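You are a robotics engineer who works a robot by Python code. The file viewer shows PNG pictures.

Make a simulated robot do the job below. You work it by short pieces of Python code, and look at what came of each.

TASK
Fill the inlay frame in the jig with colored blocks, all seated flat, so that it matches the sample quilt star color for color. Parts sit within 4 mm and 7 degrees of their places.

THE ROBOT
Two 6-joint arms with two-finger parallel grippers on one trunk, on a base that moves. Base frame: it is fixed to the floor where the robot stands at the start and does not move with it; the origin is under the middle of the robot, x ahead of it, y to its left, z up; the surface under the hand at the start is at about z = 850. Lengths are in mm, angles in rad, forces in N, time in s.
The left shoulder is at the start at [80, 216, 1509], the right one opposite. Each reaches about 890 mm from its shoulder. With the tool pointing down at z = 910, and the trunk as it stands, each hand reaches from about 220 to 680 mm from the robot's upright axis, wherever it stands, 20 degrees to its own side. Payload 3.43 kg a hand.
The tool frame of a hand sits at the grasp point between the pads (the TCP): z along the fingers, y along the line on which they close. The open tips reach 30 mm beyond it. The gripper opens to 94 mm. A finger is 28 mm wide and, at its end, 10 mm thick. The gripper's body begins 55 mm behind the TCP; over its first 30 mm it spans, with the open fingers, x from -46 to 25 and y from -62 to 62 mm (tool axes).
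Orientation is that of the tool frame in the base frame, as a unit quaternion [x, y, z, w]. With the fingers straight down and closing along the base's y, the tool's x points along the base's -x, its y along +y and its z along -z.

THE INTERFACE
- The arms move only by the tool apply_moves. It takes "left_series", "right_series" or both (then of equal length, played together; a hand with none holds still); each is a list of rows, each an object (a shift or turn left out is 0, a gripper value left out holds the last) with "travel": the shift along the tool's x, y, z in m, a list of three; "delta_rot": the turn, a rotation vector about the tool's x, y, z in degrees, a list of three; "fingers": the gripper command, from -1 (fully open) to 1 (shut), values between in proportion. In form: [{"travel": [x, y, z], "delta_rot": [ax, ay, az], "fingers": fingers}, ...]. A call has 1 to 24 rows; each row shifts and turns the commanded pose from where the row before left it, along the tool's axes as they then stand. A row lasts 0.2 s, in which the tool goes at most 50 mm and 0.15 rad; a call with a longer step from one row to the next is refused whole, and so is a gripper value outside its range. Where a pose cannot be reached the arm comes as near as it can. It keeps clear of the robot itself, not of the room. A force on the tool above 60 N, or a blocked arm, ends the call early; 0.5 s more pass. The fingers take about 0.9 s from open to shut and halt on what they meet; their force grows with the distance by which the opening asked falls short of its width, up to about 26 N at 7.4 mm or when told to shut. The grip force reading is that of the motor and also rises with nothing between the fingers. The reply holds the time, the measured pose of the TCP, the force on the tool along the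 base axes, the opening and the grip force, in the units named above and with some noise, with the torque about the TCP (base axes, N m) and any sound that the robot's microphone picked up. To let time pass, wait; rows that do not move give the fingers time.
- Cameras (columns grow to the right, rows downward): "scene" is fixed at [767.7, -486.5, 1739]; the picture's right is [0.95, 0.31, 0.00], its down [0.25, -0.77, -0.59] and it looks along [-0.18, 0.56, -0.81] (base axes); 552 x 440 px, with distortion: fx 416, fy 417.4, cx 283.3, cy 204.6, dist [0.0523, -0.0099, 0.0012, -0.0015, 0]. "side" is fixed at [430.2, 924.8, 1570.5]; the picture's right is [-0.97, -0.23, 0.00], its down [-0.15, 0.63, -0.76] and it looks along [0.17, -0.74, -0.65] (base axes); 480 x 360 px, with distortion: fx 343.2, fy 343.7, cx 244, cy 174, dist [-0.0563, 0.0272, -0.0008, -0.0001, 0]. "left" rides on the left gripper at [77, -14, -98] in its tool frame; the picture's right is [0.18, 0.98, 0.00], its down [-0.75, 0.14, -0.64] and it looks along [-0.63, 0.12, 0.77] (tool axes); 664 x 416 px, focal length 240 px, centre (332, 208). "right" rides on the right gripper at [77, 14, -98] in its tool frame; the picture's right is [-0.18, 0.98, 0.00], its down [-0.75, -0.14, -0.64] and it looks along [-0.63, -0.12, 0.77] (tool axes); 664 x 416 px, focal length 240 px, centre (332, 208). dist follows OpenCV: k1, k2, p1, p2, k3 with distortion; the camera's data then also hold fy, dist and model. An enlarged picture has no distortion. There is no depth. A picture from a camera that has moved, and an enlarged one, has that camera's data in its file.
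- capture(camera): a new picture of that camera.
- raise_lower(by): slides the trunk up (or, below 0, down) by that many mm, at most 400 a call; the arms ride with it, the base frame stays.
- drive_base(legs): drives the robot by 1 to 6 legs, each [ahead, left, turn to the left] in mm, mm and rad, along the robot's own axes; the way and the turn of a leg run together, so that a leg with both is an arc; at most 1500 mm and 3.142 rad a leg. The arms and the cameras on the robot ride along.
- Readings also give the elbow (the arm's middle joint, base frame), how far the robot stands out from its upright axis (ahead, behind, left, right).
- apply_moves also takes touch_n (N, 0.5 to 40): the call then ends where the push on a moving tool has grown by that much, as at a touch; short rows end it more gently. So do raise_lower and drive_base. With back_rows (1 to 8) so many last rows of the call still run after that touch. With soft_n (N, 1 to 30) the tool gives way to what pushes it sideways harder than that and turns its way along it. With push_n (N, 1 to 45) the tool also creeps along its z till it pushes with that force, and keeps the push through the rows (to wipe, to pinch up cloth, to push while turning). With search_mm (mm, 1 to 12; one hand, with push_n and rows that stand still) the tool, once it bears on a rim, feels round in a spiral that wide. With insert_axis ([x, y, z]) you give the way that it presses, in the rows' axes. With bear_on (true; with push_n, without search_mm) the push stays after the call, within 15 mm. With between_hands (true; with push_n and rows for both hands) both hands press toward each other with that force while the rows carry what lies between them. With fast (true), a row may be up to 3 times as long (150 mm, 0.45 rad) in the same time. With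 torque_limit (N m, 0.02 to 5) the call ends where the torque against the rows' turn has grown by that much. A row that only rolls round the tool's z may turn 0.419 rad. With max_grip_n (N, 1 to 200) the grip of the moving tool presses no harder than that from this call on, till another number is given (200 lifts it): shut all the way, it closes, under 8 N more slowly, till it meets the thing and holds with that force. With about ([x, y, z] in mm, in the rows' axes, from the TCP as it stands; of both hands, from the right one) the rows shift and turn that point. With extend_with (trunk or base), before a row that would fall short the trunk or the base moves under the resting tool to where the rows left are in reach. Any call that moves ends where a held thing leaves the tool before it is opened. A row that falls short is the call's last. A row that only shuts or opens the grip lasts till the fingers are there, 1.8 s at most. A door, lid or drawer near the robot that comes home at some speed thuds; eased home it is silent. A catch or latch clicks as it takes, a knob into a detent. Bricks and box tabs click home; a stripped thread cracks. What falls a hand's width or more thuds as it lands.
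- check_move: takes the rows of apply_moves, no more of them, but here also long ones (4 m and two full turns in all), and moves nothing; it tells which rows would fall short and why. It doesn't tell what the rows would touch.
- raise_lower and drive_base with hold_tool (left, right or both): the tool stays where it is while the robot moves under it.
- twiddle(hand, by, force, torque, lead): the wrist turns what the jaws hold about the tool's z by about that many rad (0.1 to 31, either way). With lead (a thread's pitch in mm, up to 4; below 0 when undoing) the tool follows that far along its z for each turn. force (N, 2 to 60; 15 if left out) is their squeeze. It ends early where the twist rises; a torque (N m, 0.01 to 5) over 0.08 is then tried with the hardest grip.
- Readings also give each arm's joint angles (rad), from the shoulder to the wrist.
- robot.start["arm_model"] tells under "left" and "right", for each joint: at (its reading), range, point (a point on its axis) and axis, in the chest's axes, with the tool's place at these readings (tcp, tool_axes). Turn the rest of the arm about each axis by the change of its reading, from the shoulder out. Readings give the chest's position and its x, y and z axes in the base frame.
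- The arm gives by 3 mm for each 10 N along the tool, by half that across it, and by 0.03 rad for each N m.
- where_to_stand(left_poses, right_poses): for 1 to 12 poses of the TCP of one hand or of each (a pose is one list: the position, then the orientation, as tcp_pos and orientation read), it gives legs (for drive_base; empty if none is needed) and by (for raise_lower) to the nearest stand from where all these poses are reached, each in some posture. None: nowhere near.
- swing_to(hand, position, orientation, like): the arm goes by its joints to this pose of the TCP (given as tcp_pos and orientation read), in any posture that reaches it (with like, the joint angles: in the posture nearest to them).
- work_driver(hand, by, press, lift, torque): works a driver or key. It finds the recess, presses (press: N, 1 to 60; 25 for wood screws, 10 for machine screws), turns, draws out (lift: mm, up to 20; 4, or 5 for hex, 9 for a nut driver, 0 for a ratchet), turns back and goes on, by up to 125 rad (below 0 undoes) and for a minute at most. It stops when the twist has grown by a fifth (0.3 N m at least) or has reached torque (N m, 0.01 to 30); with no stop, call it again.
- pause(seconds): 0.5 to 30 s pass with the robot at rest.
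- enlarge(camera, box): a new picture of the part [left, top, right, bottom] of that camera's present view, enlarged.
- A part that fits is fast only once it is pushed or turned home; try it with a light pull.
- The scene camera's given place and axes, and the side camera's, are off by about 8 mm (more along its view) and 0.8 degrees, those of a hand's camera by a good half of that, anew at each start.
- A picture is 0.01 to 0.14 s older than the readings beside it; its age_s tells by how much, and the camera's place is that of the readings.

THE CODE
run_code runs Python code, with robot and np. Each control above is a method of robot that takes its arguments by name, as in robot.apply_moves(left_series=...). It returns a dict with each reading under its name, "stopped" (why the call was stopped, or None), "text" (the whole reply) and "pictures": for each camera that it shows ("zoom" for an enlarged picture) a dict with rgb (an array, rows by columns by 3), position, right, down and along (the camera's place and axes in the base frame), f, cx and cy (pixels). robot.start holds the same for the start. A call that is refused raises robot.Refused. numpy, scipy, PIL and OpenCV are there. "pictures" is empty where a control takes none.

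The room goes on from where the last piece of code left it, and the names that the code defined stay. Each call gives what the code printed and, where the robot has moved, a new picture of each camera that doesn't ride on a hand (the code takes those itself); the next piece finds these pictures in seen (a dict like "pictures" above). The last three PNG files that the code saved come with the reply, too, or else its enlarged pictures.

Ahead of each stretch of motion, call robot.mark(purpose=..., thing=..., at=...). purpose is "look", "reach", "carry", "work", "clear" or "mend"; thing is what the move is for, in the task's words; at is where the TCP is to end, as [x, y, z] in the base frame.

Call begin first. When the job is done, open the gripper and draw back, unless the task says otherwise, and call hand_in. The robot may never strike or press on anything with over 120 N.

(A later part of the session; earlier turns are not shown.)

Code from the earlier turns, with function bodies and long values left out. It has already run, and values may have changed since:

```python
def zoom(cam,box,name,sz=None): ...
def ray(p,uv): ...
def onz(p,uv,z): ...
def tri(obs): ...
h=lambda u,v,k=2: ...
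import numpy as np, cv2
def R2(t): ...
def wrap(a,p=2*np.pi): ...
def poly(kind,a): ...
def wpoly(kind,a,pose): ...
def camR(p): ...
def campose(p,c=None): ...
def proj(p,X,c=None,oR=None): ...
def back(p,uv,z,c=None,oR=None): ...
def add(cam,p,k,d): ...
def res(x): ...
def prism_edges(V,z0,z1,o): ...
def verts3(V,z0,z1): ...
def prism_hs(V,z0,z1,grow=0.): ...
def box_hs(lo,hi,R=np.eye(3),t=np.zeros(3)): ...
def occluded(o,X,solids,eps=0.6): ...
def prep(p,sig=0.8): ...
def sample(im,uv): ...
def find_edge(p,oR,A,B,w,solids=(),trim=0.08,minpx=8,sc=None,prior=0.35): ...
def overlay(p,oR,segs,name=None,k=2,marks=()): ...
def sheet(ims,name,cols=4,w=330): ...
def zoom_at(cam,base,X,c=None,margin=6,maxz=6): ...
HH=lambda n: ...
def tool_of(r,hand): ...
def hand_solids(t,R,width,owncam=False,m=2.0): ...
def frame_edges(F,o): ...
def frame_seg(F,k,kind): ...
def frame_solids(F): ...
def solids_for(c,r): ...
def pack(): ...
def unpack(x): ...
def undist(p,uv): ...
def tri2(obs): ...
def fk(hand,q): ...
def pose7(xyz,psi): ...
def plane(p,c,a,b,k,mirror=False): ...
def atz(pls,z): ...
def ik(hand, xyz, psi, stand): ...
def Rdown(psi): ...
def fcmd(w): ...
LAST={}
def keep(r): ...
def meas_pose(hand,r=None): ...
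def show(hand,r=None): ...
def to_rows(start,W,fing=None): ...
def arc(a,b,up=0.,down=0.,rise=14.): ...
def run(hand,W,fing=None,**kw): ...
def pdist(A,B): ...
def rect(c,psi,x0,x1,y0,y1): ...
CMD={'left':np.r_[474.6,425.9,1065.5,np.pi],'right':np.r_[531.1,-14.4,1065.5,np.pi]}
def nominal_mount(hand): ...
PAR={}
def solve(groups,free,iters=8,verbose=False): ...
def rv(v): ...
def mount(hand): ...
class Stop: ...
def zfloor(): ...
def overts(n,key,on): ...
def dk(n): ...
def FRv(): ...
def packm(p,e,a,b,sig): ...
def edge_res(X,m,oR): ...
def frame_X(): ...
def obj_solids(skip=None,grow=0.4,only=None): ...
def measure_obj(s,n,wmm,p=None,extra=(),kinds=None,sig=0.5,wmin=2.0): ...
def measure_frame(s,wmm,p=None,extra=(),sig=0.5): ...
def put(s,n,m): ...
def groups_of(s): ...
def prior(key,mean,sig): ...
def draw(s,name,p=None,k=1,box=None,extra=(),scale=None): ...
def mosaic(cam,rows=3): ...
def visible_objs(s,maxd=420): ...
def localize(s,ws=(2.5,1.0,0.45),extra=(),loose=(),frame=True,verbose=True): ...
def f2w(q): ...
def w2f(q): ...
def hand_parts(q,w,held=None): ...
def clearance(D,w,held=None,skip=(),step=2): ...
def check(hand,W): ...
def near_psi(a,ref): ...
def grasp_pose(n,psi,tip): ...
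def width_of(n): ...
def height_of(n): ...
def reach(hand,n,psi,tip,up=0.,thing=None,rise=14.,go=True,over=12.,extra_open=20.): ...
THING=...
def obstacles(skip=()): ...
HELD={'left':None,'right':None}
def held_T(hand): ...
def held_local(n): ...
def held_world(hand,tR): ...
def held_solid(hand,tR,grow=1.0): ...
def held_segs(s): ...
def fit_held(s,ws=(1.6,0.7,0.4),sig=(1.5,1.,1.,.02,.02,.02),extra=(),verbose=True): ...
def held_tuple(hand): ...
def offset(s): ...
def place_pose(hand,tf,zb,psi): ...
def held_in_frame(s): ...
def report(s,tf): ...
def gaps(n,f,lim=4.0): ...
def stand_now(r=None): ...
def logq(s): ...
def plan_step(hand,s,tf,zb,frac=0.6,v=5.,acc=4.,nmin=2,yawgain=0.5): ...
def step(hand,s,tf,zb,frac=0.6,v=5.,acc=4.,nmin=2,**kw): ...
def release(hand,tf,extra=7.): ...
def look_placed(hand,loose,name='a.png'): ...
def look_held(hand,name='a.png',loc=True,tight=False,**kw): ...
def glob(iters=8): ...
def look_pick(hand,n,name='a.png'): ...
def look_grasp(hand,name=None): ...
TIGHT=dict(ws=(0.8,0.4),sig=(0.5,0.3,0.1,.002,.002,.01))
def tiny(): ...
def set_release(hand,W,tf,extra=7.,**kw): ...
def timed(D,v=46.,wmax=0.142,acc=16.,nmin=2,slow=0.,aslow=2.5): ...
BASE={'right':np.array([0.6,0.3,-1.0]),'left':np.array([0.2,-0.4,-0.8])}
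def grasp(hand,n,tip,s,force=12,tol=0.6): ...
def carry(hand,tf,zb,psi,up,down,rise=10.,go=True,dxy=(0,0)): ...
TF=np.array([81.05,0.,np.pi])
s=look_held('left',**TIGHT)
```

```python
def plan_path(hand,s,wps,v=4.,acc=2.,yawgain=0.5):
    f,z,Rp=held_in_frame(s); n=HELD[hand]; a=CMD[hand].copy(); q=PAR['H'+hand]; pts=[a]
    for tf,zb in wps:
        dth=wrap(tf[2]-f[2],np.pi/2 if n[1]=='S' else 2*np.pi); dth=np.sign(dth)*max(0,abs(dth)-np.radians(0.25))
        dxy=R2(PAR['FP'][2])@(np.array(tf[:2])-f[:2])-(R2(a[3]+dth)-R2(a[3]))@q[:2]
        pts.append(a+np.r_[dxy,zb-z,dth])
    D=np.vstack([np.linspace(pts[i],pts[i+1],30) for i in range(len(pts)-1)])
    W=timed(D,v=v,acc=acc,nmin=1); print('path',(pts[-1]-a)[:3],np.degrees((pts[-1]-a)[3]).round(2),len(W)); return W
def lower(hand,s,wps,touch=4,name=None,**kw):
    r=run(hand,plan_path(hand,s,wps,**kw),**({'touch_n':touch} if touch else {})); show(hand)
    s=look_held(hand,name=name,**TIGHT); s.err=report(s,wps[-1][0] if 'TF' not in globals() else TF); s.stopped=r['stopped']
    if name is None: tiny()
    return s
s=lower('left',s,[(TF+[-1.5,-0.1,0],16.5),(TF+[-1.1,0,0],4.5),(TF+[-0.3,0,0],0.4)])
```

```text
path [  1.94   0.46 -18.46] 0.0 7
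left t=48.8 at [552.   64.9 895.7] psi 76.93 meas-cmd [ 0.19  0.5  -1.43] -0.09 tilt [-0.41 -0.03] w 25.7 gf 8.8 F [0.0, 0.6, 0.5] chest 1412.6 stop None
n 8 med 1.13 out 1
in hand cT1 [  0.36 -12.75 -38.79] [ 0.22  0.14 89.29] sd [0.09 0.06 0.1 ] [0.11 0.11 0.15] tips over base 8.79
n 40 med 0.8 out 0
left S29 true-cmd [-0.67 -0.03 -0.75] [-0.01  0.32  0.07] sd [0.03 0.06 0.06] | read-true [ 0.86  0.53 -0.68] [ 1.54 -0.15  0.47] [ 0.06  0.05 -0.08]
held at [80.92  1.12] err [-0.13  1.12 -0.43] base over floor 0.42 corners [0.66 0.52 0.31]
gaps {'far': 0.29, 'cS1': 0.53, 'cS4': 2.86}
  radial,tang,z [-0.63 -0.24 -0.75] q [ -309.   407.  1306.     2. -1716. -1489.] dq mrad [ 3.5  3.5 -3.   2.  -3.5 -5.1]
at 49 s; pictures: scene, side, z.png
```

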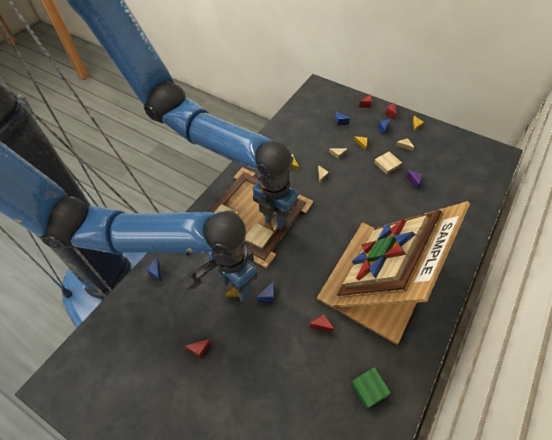

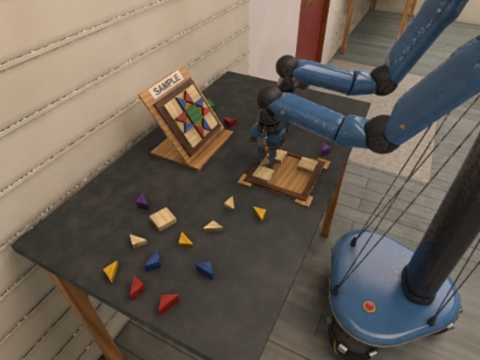

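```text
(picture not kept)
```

```python
s=lower('left',s,[(TF+[-0.05,0.7,0],0.3)],touch=None)
```

```text
path [-0.02 -0.46 -0.12] 0.18 1
left t=49.1 at [552.3  64.3 896.4] psi 76.93 meas-cmd [ 0.51  0.37 -0.62] -0.27 tilt [-0.41 -0.03] w 25.7 gf 9.1 F [-1.3, 1.0, 0.1] chest 1412.6 stop None
n 8 med 1.13 out 1
in hand cT1 [  0.37 -12.74 -38.75] [ 0.25  0.16 89.26] sd [0.09 0.06 0.1 ] [0.11 0.11 0.15] tips over base 8.75
n 40 med 0.77 out 0
left S30 true-cmd [-0.71 -0.12 -1.05] [ 0.01  0.38 -0.12] sd [0.03 0.06 0.06] | read-true [1.22 0.48 0.43] [-0.47 -0.45 -0.6 ] [-0.05 -0.   -0.12]
held at [80.94  0.59] err [-0.11  0.59 -0.47] base over floor 0.03 corners [ 0.32  0.14 -0.08]
gaps {'far': 0.25, 'cS1': 0.98, 'cS4': 2.33}
  radial,tang,z [-0.64 -0.33 -1.05] q [ -311.   408.  1300.     2. -1714. -1489.] dq mrad [ 2.4  4.1 -8.1  2.  -2.  -9.1]
at 49 s; pictures: scene, side, z.png
```

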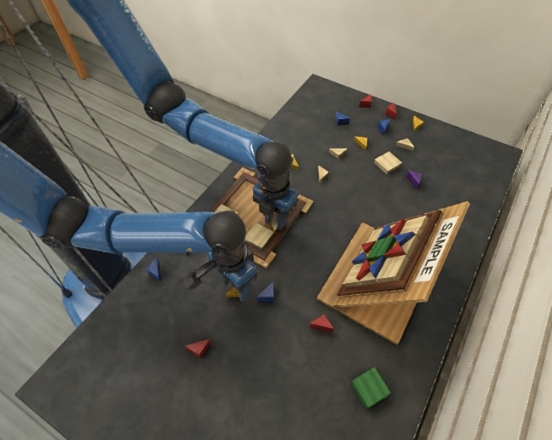

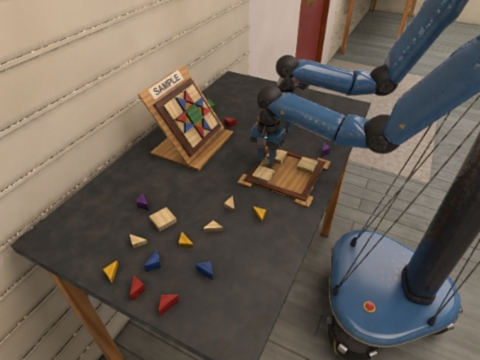

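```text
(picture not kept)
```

```python
TIGHT=dict(ws=(0.8,0.4),sig=(0.3,0.1,0.08,.001,.001,.0015))
PAR['Hleft'][:]=np.r_[0.32,-12.71,-38.85,np.radians([0.14,0.1,89.79])]
W=plan_path('left',s,[(TF+[-0.05,0.05,0],0.0)])
set_release('left',W,TF)
s=look_placed('left',['cT1']); logq(s)
```

```text
path [-0.02 -0.49  0.06] 0.0 1
left t=49.4 at [552.4  64.2 896.4] psi 76.93 meas-cmd [ 0.63  0.76 -0.68] -0.27 tilt [-0.39  0.13] w 25.7 gf 9.0 F [-0.1, 0.9, 0.7] chest 1412.6 stop None
left t=50.4 at [552.7  62.3 895.4] psi 77.09 meas-cmd [ 0.93 -1.14 -1.68] -0.10 tilt [0.27 0.21] w 32.7 gf 0.0 F [0.7, -0.7, -0.3] chest 1412.6 stop None
n 52 med 0.72 out 0
left S31 true-cmd [-0.1  -1.02 -1.4 ] [ 0.19 -0.08 -0.18] sd [0.03 0.03 0.05] | read-true [ 1.03 -0.12 -0.28] [ 1.22  0.67 -0.32] [-0.09  0.01  0.03]
cT1 at [80.85  0.48] 0.26 {'far': 0.43, 'cS1': 1.09, 'cS4': 2.22}
  radial,tang,z [ 0.22 -1.   -1.4 ] q [ -314.   405.  1304.    -3. -1709. -1485.] dq mrad [ 0.4  1.  -4.1 -3.   3.1 -6.1]
at 50 s; pictures: scene, side, a.png
```

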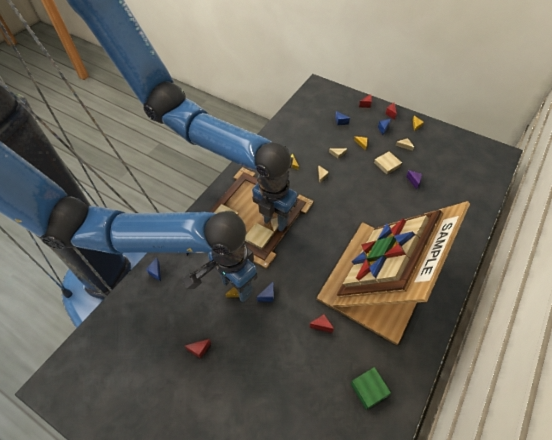

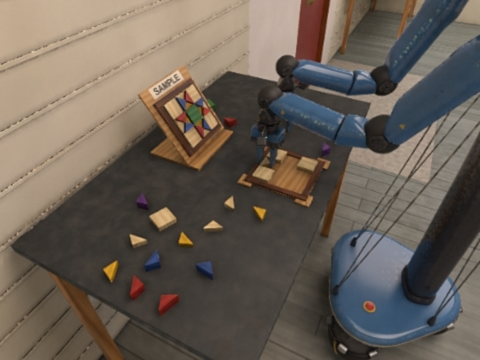

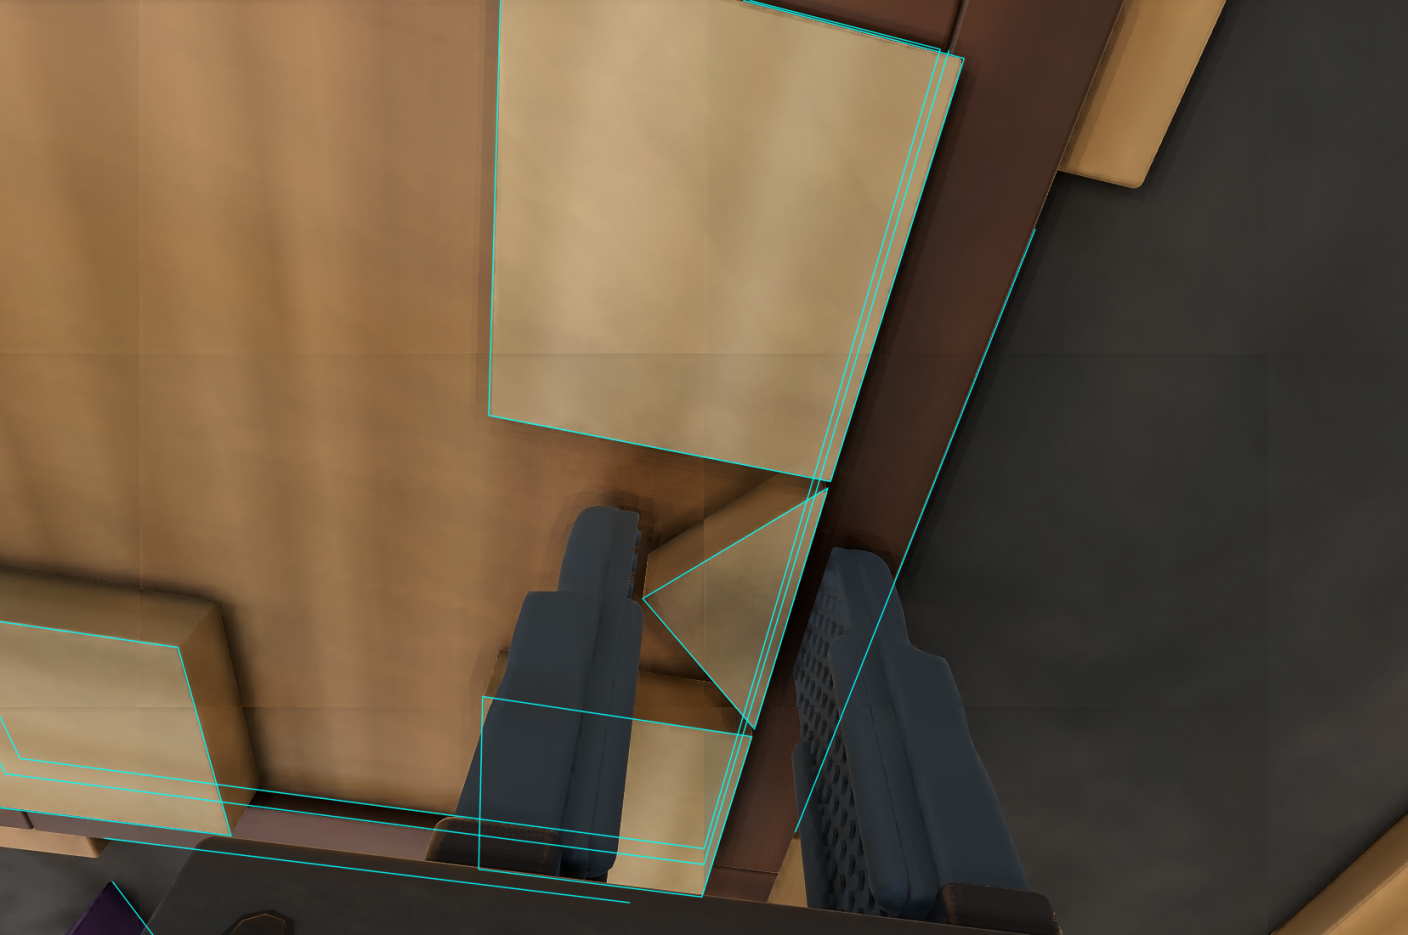

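```python
def reach(hand,n,psi,tip,up=0.,thing=None,rise=14.,go=True,over=12.,extra_open=20.):
    g=grasp_pose(n,psi,tip); b=g.copy(); b[2]=PAR['zt'][0]+height_of(n)+over+30; b[:3]-=BASE[hand]
    D=arc(CMD[hand],b,up=up,down=0,rise=rise); W=timed(D,slow=3,aslow=3); w=width_of(n)+extra_open; w0=LAST[hand+'_grip_width']
    k=int(np.argmax(W[:,2]>CMD[hand][2]+up-1))+1 if up>0 else 0
    k=min(k,len(W)-1); fing=[None]*k+[fcmd(w)]*(len(W)-k)
    c=check(hand,W); i0=20 if up>0 else 0
    c1,c2,c3=clearance(D[i0:],max(w,w0)),clearance(D[i0:],min(w,w0)),clearance([g],w,skip=[n])
    print('rows',len(W),'psi',np.degrees([CMD[hand][3],b[3]]),'clear',c1,c2,'at grasp',c3,'ztop',D[:,2].max().round(),'|',c['text'][:400])
    if go:
        assert min(c1[0],c2[0])>4.5 and c3[0]>3 and 'every row is in reach' in c['text']
        robot.mark(purpose='reach',thing=thing or THING[n[:2]],at=[float(v) for v in g[:3]]); run(hand,W,fing); show(hand)
    return W
W=reach('left','cT2',np.radians(109.6),7.8,up=15,rise=14)
sL=look_pick('left','cT2',name='b.png'); print(sL.ok)
sR=look_pick('right','yT4',name=None); assert sR.ok
grasp('right','yT4',10.7,sR,tol=0.5,force=10)
s=look_grasp('right',name='a.png')
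```

```text
rows 9 psi [ 77.19 109.49] clear (9.3, 'tip', 'cT1', 0) (9.3, 'tip', 'cT1', 0) at grasp (28.9, 'fing', 'yT1', 0) ztop 922.0 | every row is in reach
left t=52.5 at [623.2 265.6 907.1] psi 109.38 meas-cmd [-0.42  0.98 -2.37] -0.11 tilt [ 0.19 -0.13] w 45.7 gf 0.0 F [-0.4, 0.0, 0.3] chest 1412.6 stop None
n 70 med 1.25 out 0
left S32 true-cmd [-0.79 -0.79 -1.8 ] [-0.07 -0.14 -0.2 ] sd [0.03 0.02 0.02] | read-true [ 0.37  1.78 -0.57] [ 0.29  0.12 -0.24] [ 0.02 -0.11  0.12]
  radial,tang,z [-0.86 -0.72 -1.8 ] q [   91.   567.  1077.     2. -1642. -1325.] dq mrad [ 3.2 -1.  -2.3  2.   5.4 -7.5]
cT2 moved by [-0.05  0.15] 0.37 edges 4 med 0.22
True
n 40 med 0.86 out 1
right S33 true-cmd [ 0.92 -0.5  -2.12] [0.36 0.19 0.03] sd [0.12 0.07 0.06] | read-true [ 0.28 -0.19  0.63] [-0.29 -1.23  0.12] [-0.17  0.08  0.01]
  radial,tang,z [ 0.82 -0.65 -2.12] q [ -171.   295.  1503.     3. -1803.  -956.] dq mrad [  0.3   2.8 -10.    3.    2.2   0.4]
yT4 moved by [ 0.08 -0.07] -0.09 edges 4 med 0.63
n 34 med 0.81 out 0
right S34 true-cmd [ 0.93  0.38 -1.5 ] [0.31 0.26 0.29] sd [0.11 0.07 0.06] | read-true [-0.2  -0.59 -0.02] [-0.23 -0.78 -0.81] [-0.1   0.01  0.12]
  radial,tang,z [ 0.98  0.22 -1.5 ] q [ -173.   290.  1464.     3. -1756.  -955.] dq mrad [-1.7  4.2 -8.1  3.   1.9 -2.6]
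yT4 moved by [ 0.18 -0.08] 0.08 edges 4 med 0.8
grasp error [-0.02  0.54  0.05] 0.2
right t=55.6 at [ 530.7 -136.8  891.5] psi -115.83 meas-cmd [ 1.13 -0.31 -1.63] -0.16 tilt [-0.32  0.07] w 25.6 gf 9.2 F [0.0, -0.8, -0.3] chest 1412.6 stop None
n 30 med 0.55 out 0
right S35 true-cmd [ 1.13  0.42 -1.62] [ 0.32  0.26 -0.15] sd [0.11 0.07 0.06] | read-true [-0.   -0.72 -0.  ] [ 0.19 -0.72 -0.47] [-0.07  0.04 -0.06]
  radial,tang,z [ 1.19  0.22 -1.62] q [ -171.   291.  1461.     3. -1758.  -948.] dq mrad [  0.3   5.2 -11.1   3.   -0.1   4.4]
n 6 med 0.18 out 0
in hand yT4 [  0.62 -12.84 -40.64] [-0.05 -0.12 90.21] sd [0.11 0.07 0.15] [0.16 0.16 0.18] tips over base 10.64
at 56 s; pictures: scene, side, b.png, a.png
```

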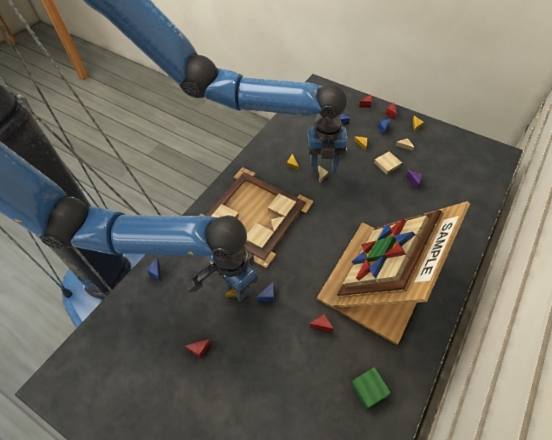

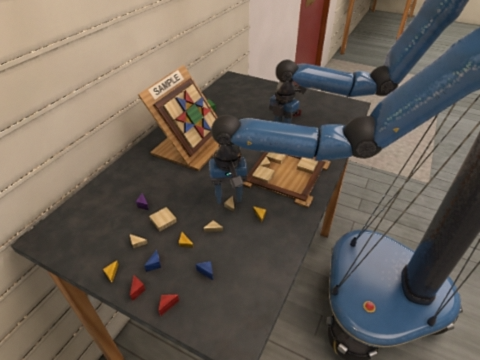

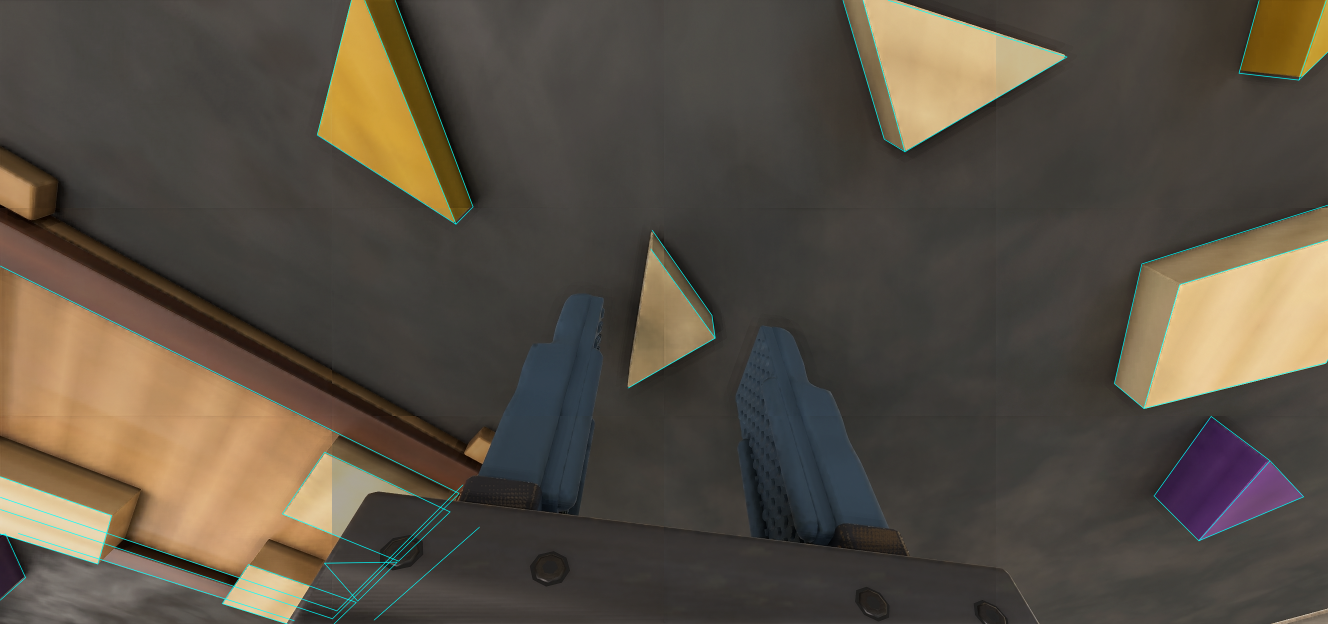

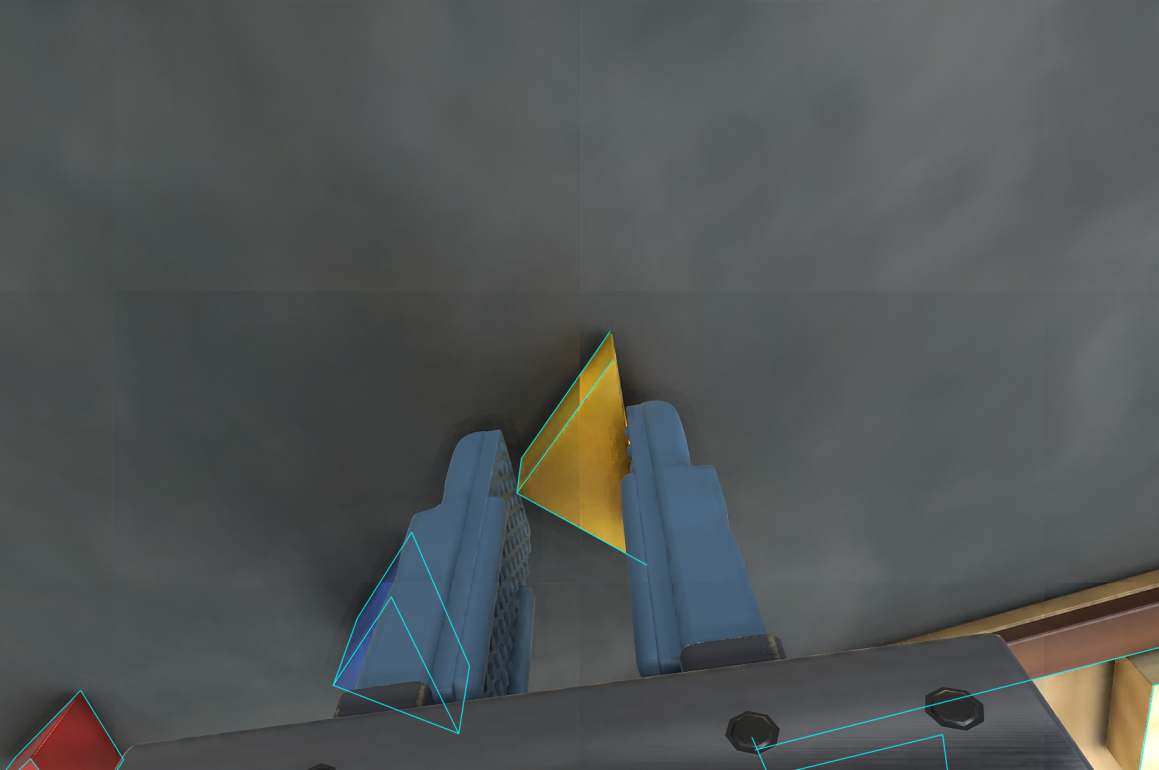

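```python
def prism_edges(V,z0,z1,o):
    n=len(V); fr=[]
    for i in range(n):
        e=V[(i+1)%n]-V[i]; nn=np.array([e[1],-e[0]]); nn/=np.linalg.norm(nn)
        d=o-np.r_[(V[i]+V[(i+1)%n])/2,z1]; fr.append(nn@d[:2]/np.linalg.norm(d))
    E=[]
    for i in range(n):
        j=(i+1)%n
        if fr[i]<=0.012: E.append((i,j,'sil'))
        elif fr[i]>0.06: E.append((i,j,'in')); E.append((n+i,n+j,'bot'))
        else: E.append((n+i,n+j,'bot'))
        a,b=fr[i-1],fr[i]
        if (a>0.06 and b<0.012) or (b>0.06 and a<0.012): E.append((i,n+i,'vsil'))
    return E
fit_held(s,ws=(0.8,0.4),sig=(1.,0.5,0.1,.002,.002,.005))
TF=np.array([27.5,-0.4,0.])
W=carry('right',TF,19,np.radians(256.8),up=24,down=9,rise=12,dxy=(-1.2,0))
s=look_held('right',**TIGHT); report(s,TF)
```

```text
n 8 med 1.33 out 0
in hand yT4 [  0.69 -12.96 -40.58] [-0.09 -0.09 89.99] sd [0.08 0.06 0.1 ] [0.11 0.11 0.14] tips over base 10.58
rows 11 psi [244.33 256.81] clear arc (13.3, 'held', 'cT1', 199) end (4.3, 'held', 'cT1', 19) ztop 935.0 | every row is in reach
right t=58.0 at [523.2  71.4 914.7] psi -103.24 meas-cmd [ 1.11  1.14 -2.99] -0.05 tilt [-0.07  0.09] w 25.5 gf 9.1 F [-0.2, 0.5, -0.4] chest 1412.6 stop None
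n 8 med 0.65 out 0
in hand yT4 [  0.65 -12.95 -40.6 ] [-0.07 -0.1  90.02] sd [0.07 0.04 0.08] [0.06 0.06 0.07] tips over base 10.6
n 42 med 0.59 out 2
right S36 true-cmd [-0.82  2.11 -1.93] [ 0.1   0.09 -0.06] sd [0.05 0.04 0.04] | read-true [ 1.94 -0.98 -1.06] [ 0.27 -0.48 -0.56] [ 0.01 -0.03 -0.05]
held at [24.43  1.15] err [-3.07  1.55 -0.03] base over floor 18.07 corners [17.99 18.06 18.08]
gaps {'cT1': 3.63, 'cS1': 2.73}
  radial,tang,z [ 0.45  2.22 -1.93] q [ -574.   504.  1208.     2. -1712.  -764.] dq mrad [ -2.1   3.7 -10.6   2.    6.9   5.7]
at 58 s; pictures: scene, side, a.png
```

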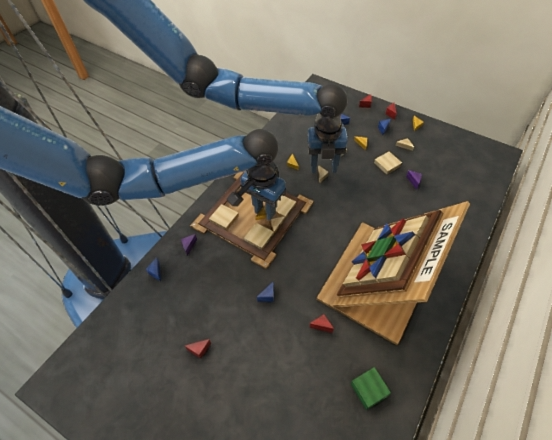

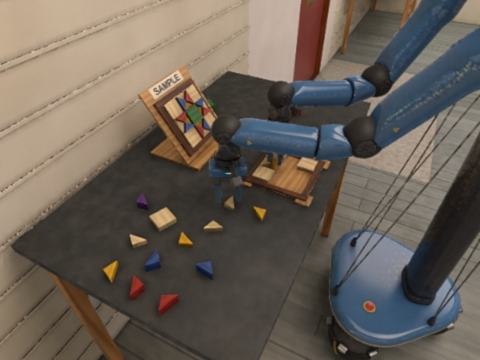

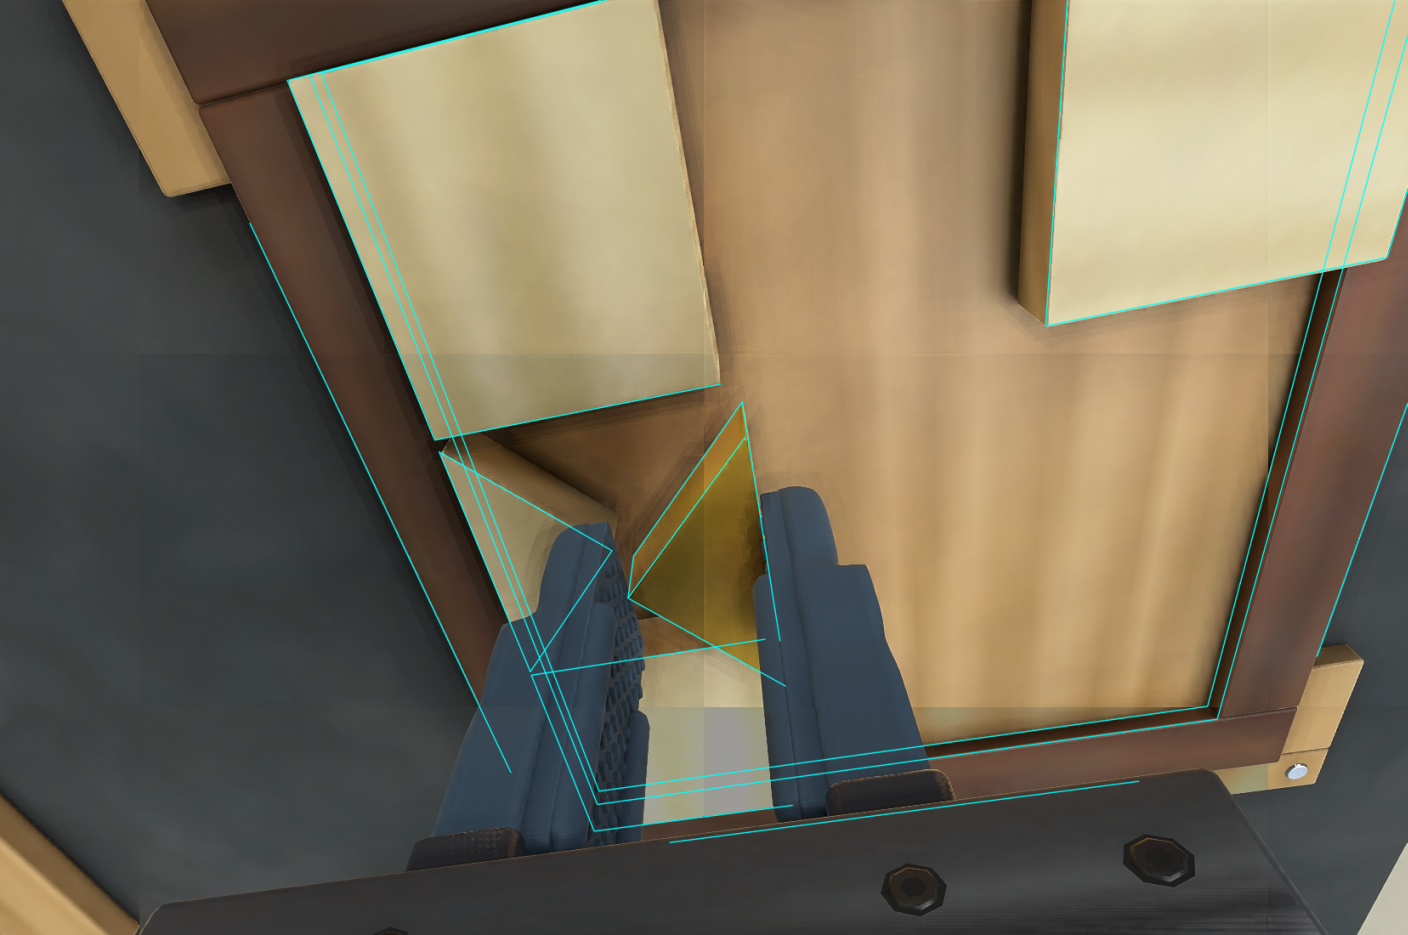

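```python
s=lower('right',s,[(TF+[-1.0,0.8,0],14),(TF+[-0.7,0.65,0],6.6)])
```

```text
path [  2.1   -1.41 -11.47] 0.0 5
right t=59.5 at [524.5  67.8 904.8] psi -103.24 meas-cmd [ 0.31 -1.05 -1.41] -0.05 tilt [-0.07  0.09] w 25.5 gf 8.7 F [-0.1, -1.2, -0.7] chest 1412.6 stop None
n 8 med 1.26 out 0
in hand yT4 [  0.68 -12.97 -40.57] [-0.08 -0.09 90.  ] sd [0.07 0.05 0.08] [0.06 0.06 0.08] tips over base 10.57
n 42 med 0.73 out 2
right S37 true-cmd [-1.42  0.36 -1.51] [ 0.12  0.06 -0.07] sd [0.04 0.03 0.04] | read-true [ 1.74 -1.41  0.1 ] [ 0.56 -0.3  -0.49] [ 0.    0.03 -0.06]
held at [26.62 -1.6 ] err [-0.88 -1.2  -0.06] base over floor 7.04 corners [6.97 7.05 7.04]
gaps {'cT1': 2.93, 'cS1': 3.44, 'cS4': 0.88}
  radial,tang,z [-1.01  1.07 -1.51] q [ -567.   503.  1176.     2. -1679.  -771.] dq mrad [ 0.5 -0.1 -2.   2.   2.2  3.2]
at 60 s; pictures: scene, side, z.png
```

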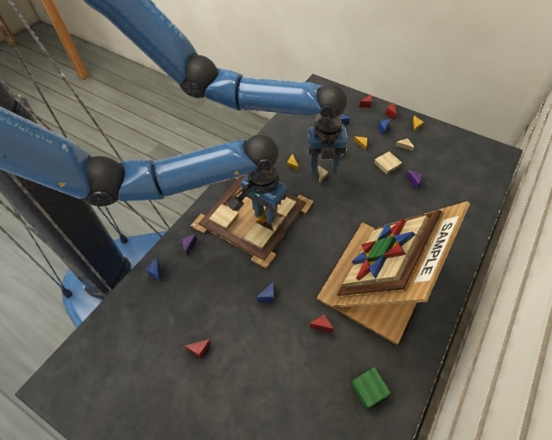

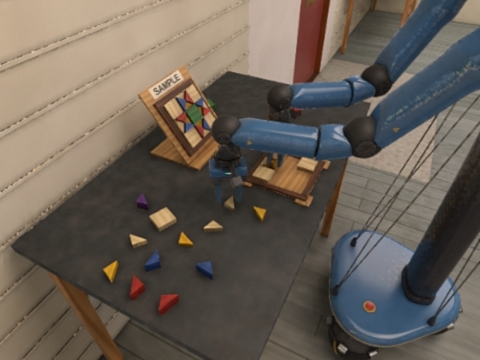

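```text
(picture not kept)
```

```python
s=lower('right',s,[(TF,6.2)],touch=None,v=2.,acc=2.,name='a.png')
```

```text
path [ 1.13  0.97 -0.84] 0.0 2
right t=60.2 at [524.6  69.4 902.9] psi -103.24 meas-cmd [-0.71 -0.42 -2.47] -0.05 tilt [-0.16  0.02] w 25.5 gf 9.1 F [0.2, 0.6, 0.7] chest 1412.6 stop None
n 8 med 1.18 out 0
in hand yT4 [  0.63 -13.02 -40.54] [-0.08 -0.1  89.94] sd [0.07 0.04 0.08] [0.06 0.06 0.08] tips over base 10.54
n 42 med 0.79 out 2
right S38 true-cmd [-1.09  0.82 -1.83] [ 0.06  0.12 -0.06] sd [0.04 0.03 0.04] | read-true [ 0.38 -1.24 -0.65] [ 0.62 -0.6   0.78] [-0.03  0.1  -0.11]
held at [27.63  0.13] err [ 0.13  0.53 -0.11] base over floor 5.93 corners [5.84 5.91 5.96]
gaps {'cT1': 1.01, 'cS1': 1.7, 'cS4': 1.88}
  radial,tang,z [-0.48  1.28 -1.83] q [ -569.   510.  1161.     2. -1670.  -770.] dq mrad [-1.1  1.9 -6.2  2.   5.3  3.8]
at 60 s; pictures: scene, side, a.png
```

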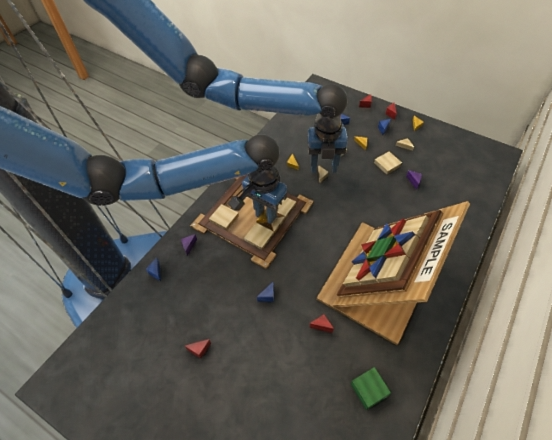

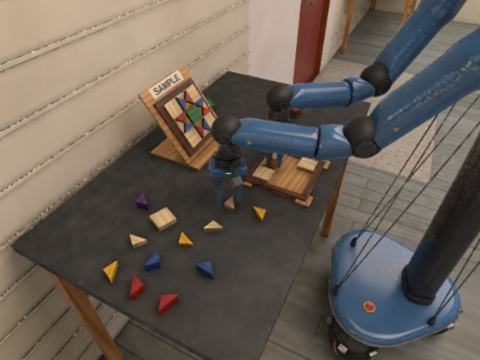

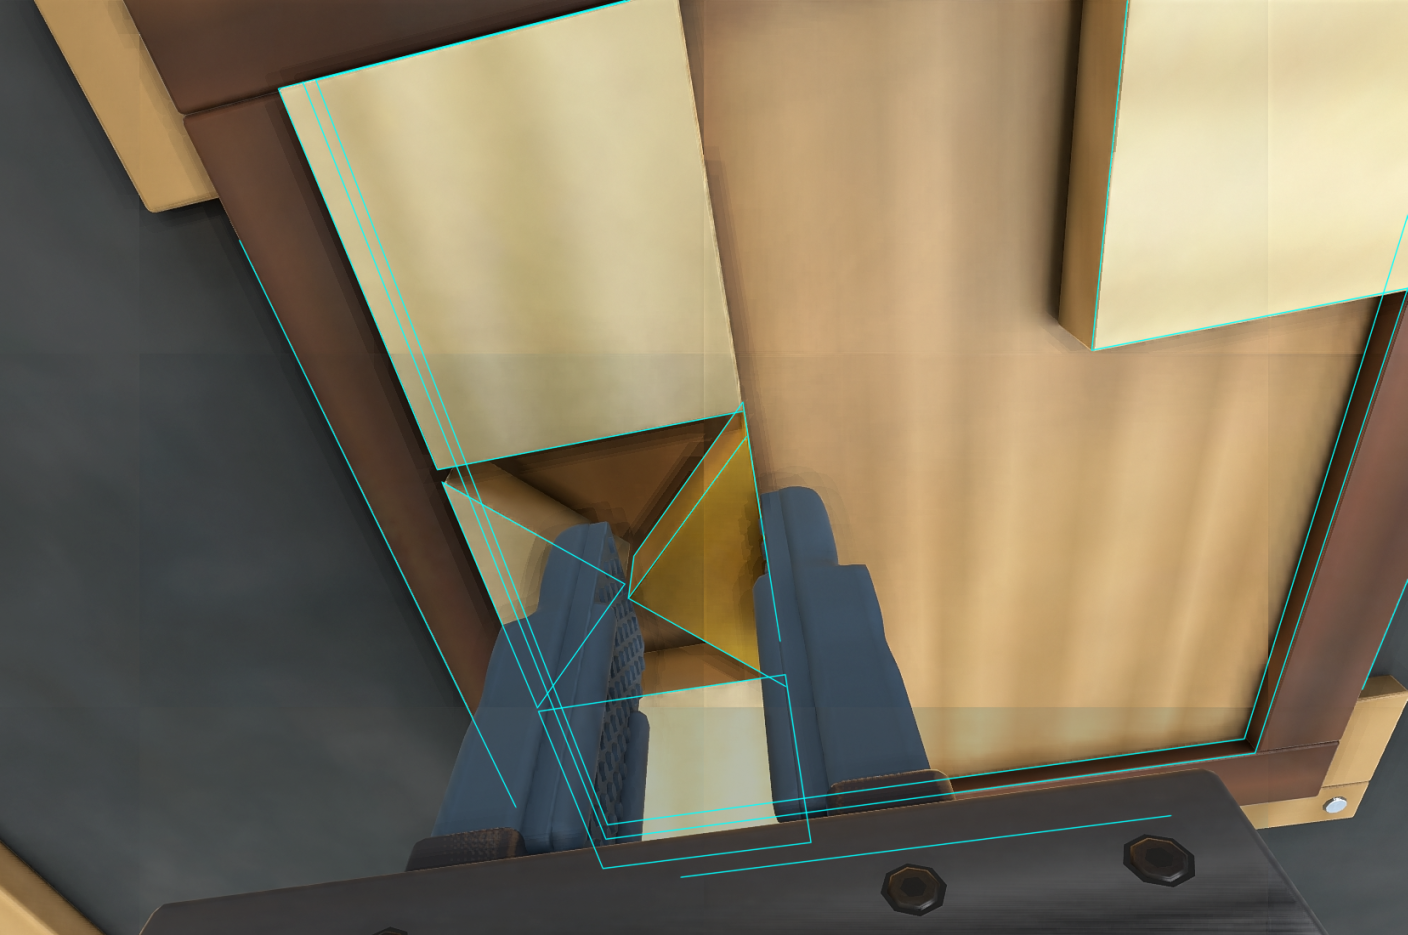

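```python
f,_,_=held_in_frame(s)
release('right',f,extra=8)
s=look_placed('right',['yT4','cT1']); logq(s)
```

```text
right t=61.0 at [524.8  69.  901.9] psi -103.24 meas-cmd [-0.51 -0.82 -3.47] -0.05 tilt [-0.07  0.09] w 33.6 gf 0.0 F [-0.6, 1.4, -0.1] chest 1412.6 stop None
n 56 med 0.75 out 2
right S39 true-cmd [-0.45 -0.02 -2.02] [ 0.13  0.13 -0.03] sd [0.04 0.03 0.04] | read-true [-0.07 -0.8  -1.45] [ 0.22 -0.73 -0.77] [ 0.01  0.03 -0.03]
yT4 at [28.39 -0.45] -0.2 {'cT1': 0.76, 'cS1': 2.28, 'cS4': 1.29}
cT1 at [80.9   0.21] 0.25 {'far': 0.39, 'cS1': 1.36, 'yT4': 0.76, 'cS4': 1.95}
  radial,tang,z [-0.39  0.23 -2.02] q [ -567.   510.  1159.     2. -1670.  -771.] dq mrad [ 0.9  1.9 -8.2  2.   5.3  2.8]
at 61 s; pictures: scene, side, a.png
```

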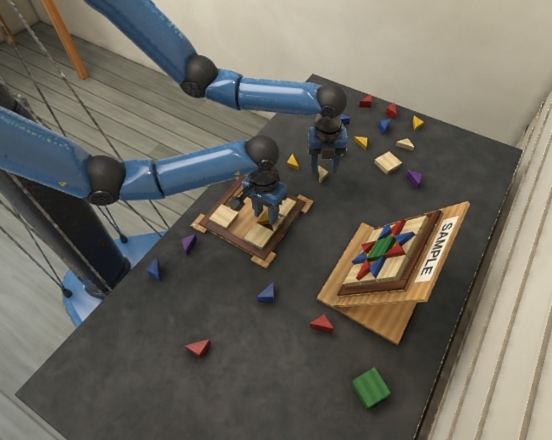

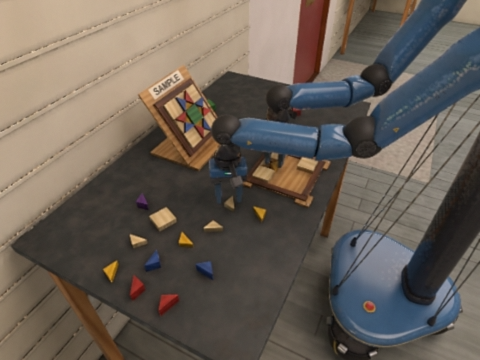

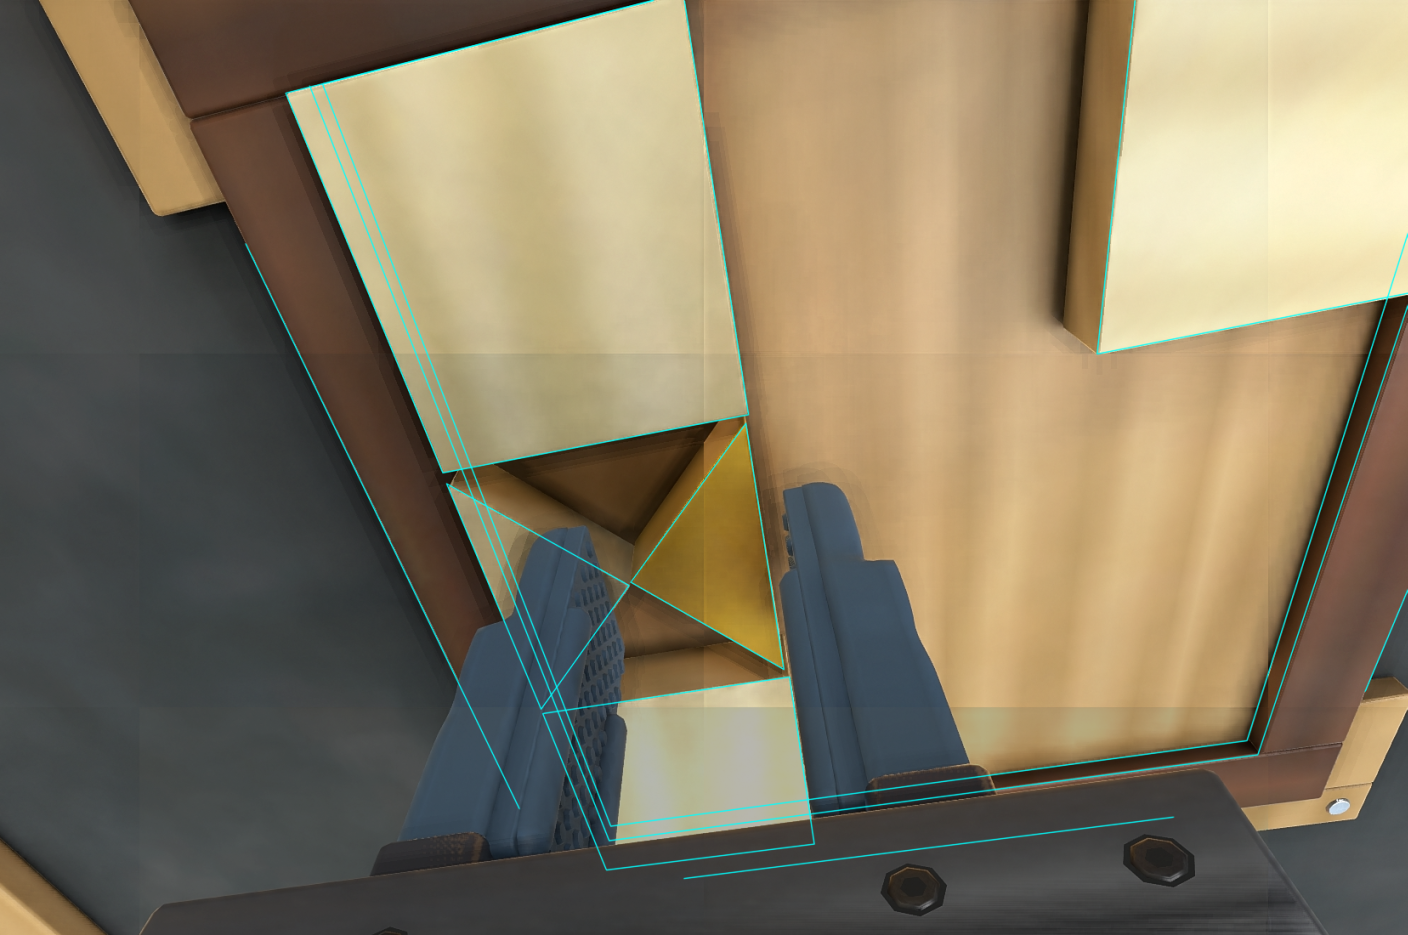

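```python
def look_only(hand):
    s=Stop(hand,mosaic(hand,rows=3)); localize(s,ws=(2.0,0.8,0.4),verbose=False); d=PAR[s.id]; print(hand,LAST['t'],d[:3],np.degrees(d[3:])); logq(s); return s
look_only('left')
for i in range(2):
    keep(robot.pause(seconds=0.8)); look_only('right')
tiny()
```

```text
left 61.0 [-0.58 -1.03 -1.04] [-0.05 -0.17 -0.22]
  radial,tang,z [-0.67 -0.97 -1.04] q [   91.   567.  1080.     2. -1644. -1323.] dq mrad [ 3.2 -1.   0.7  2.   3.4 -5.5]
right 61.8 [-0.48  0.05 -2.11] [ 0.08  0.15 -0.05]
  radial,tang,z [-0.38  0.3  -2.11] q [ -567.   510.  1159.     2. -1670.  -771.] dq mrad [ 0.9  1.9 -8.2  2.   5.3  2.8]
right 62.6 [-0.48  0.06 -2.08] [ 0.09  0.14 -0.05]
  radial,tang,z [-0.37  0.3  -2.08] q [ -567.   510.  1159.     2. -1670.  -771.] dq mrad [ 0.9  1.9 -8.2  2.   5.3  2.8]
at 63 s; pictures: scene, side, z.png
```

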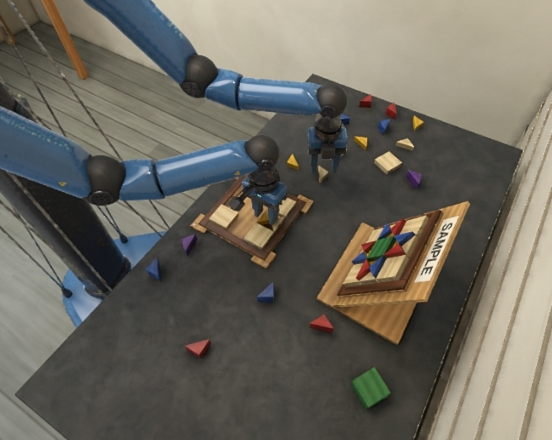

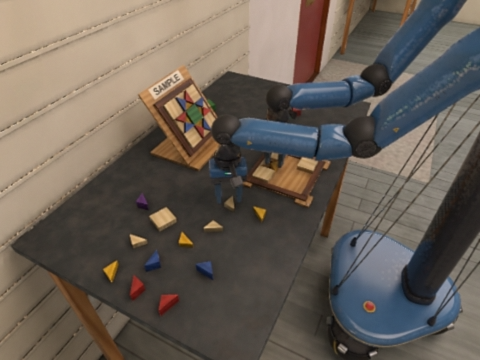

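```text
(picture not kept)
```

```python
W=reach('right','bT3',np.radians(302.4),17.6,up=10,rise=30)
s=look_pick('right','bT3',name='b.png'); assert s.ok
grasp('right','bT3',17.6,s,tol=0.7,force=10)
s=look_grasp('right',name='a.png')
```

```text
rows 11 psi [256.81 302.37] clear (12.6, 'tip', 'cT1', 0) (12.6, 'tip', 'cT1', 0) at grasp (40.5, 'fing', 'pT2', 0) ztop 942.0 | every row is in reach
right t=65.3 at [ 321.5 -149.9  918.4] psi -57.49 meas-cmd [ 0.02  0.99 -1.47] 0.14 tilt [0.06 0.1 ] w 45.7 gf 0.1 F [-0.3, -0.3, -0.3] chest 1412.6 stop None
n 54 med 0.87 out 0
right S43 true-cmd [-0.7   0.12 -1.88] [ 0.13 -0.08  0.12] sd [0.14 0.18 0.17] | read-true [0.72 0.87 0.41] [ 0.33 -1.09 -0.24] [-0.05 -0.   -0.09]
  radial,tang,z [-0.65  0.29 -1.88] q [ -260.  -274.  2182.     0. -1904. -1874.] dq mrad [-4.1 -2.  -1.3  0.   7.2  6.9]
bT3 moved by [-0.5   0.29] 0.27 edges 6 med 1.17
n 40 med 0.94 out 0
right S44 true-cmd [-0.93  0.03 -0.92] [ 0.04 -0.06 -0.26] sd [0.21 0.26 0.18] | read-true [ 0.77 -0.07 -0.39] [-0.14  0.41  0.57] [ 0.02  0.   -0.09]
  radial,tang,z [-0.89  0.26 -0.92] q [ -260.  -284.  2128.     0. -1840. -1874.] dq mrad [-3.  -1.5  0.   0.   5.5 10.5]
bT3 moved by [-0.48  0.35] -0.14 edges 6 med 0.83
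grasp error [-0.39 -0.56  0.52] -0.12
right t=68.0 at [ 321.7 -150.7  899.1] psi -57.13 meas-cmd [ 0.04 -0.14 -0.81] 0.23 tilt [0.05 0.1 ] w 25.6 gf 9.1 F [-0.2, 0.6, -0.1] chest 1412.6 stop None
n 36 med 0.87 out 0
right S45 true-cmd [-0.07 -0.31 -0.83] [ 0.07 -0.07  0.39] sd [0.07 0.18 0.2 ] | read-true [0.11 0.16 0.02] [-0.65 -1.13  0.58] [ 0.   -0.   -0.19]
  radial,tang,z [-0.15 -0.28 -0.83] q [ -260.  -283.  2128.     0. -1843. -1885.] dq mrad [-3.  -0.5  0.   0.   2.5 -0.5]
n 10 med 0.57 out 0
in hand bT3 [ -0.47  12.67 -48.12] [ -0.15  -0.01 -89.49] sd [0.1  0.07 0.14] [0.14 0.15 0.15] tips over base 18.12
at 68 s; pictures: scene, side, b.png, a.png
```

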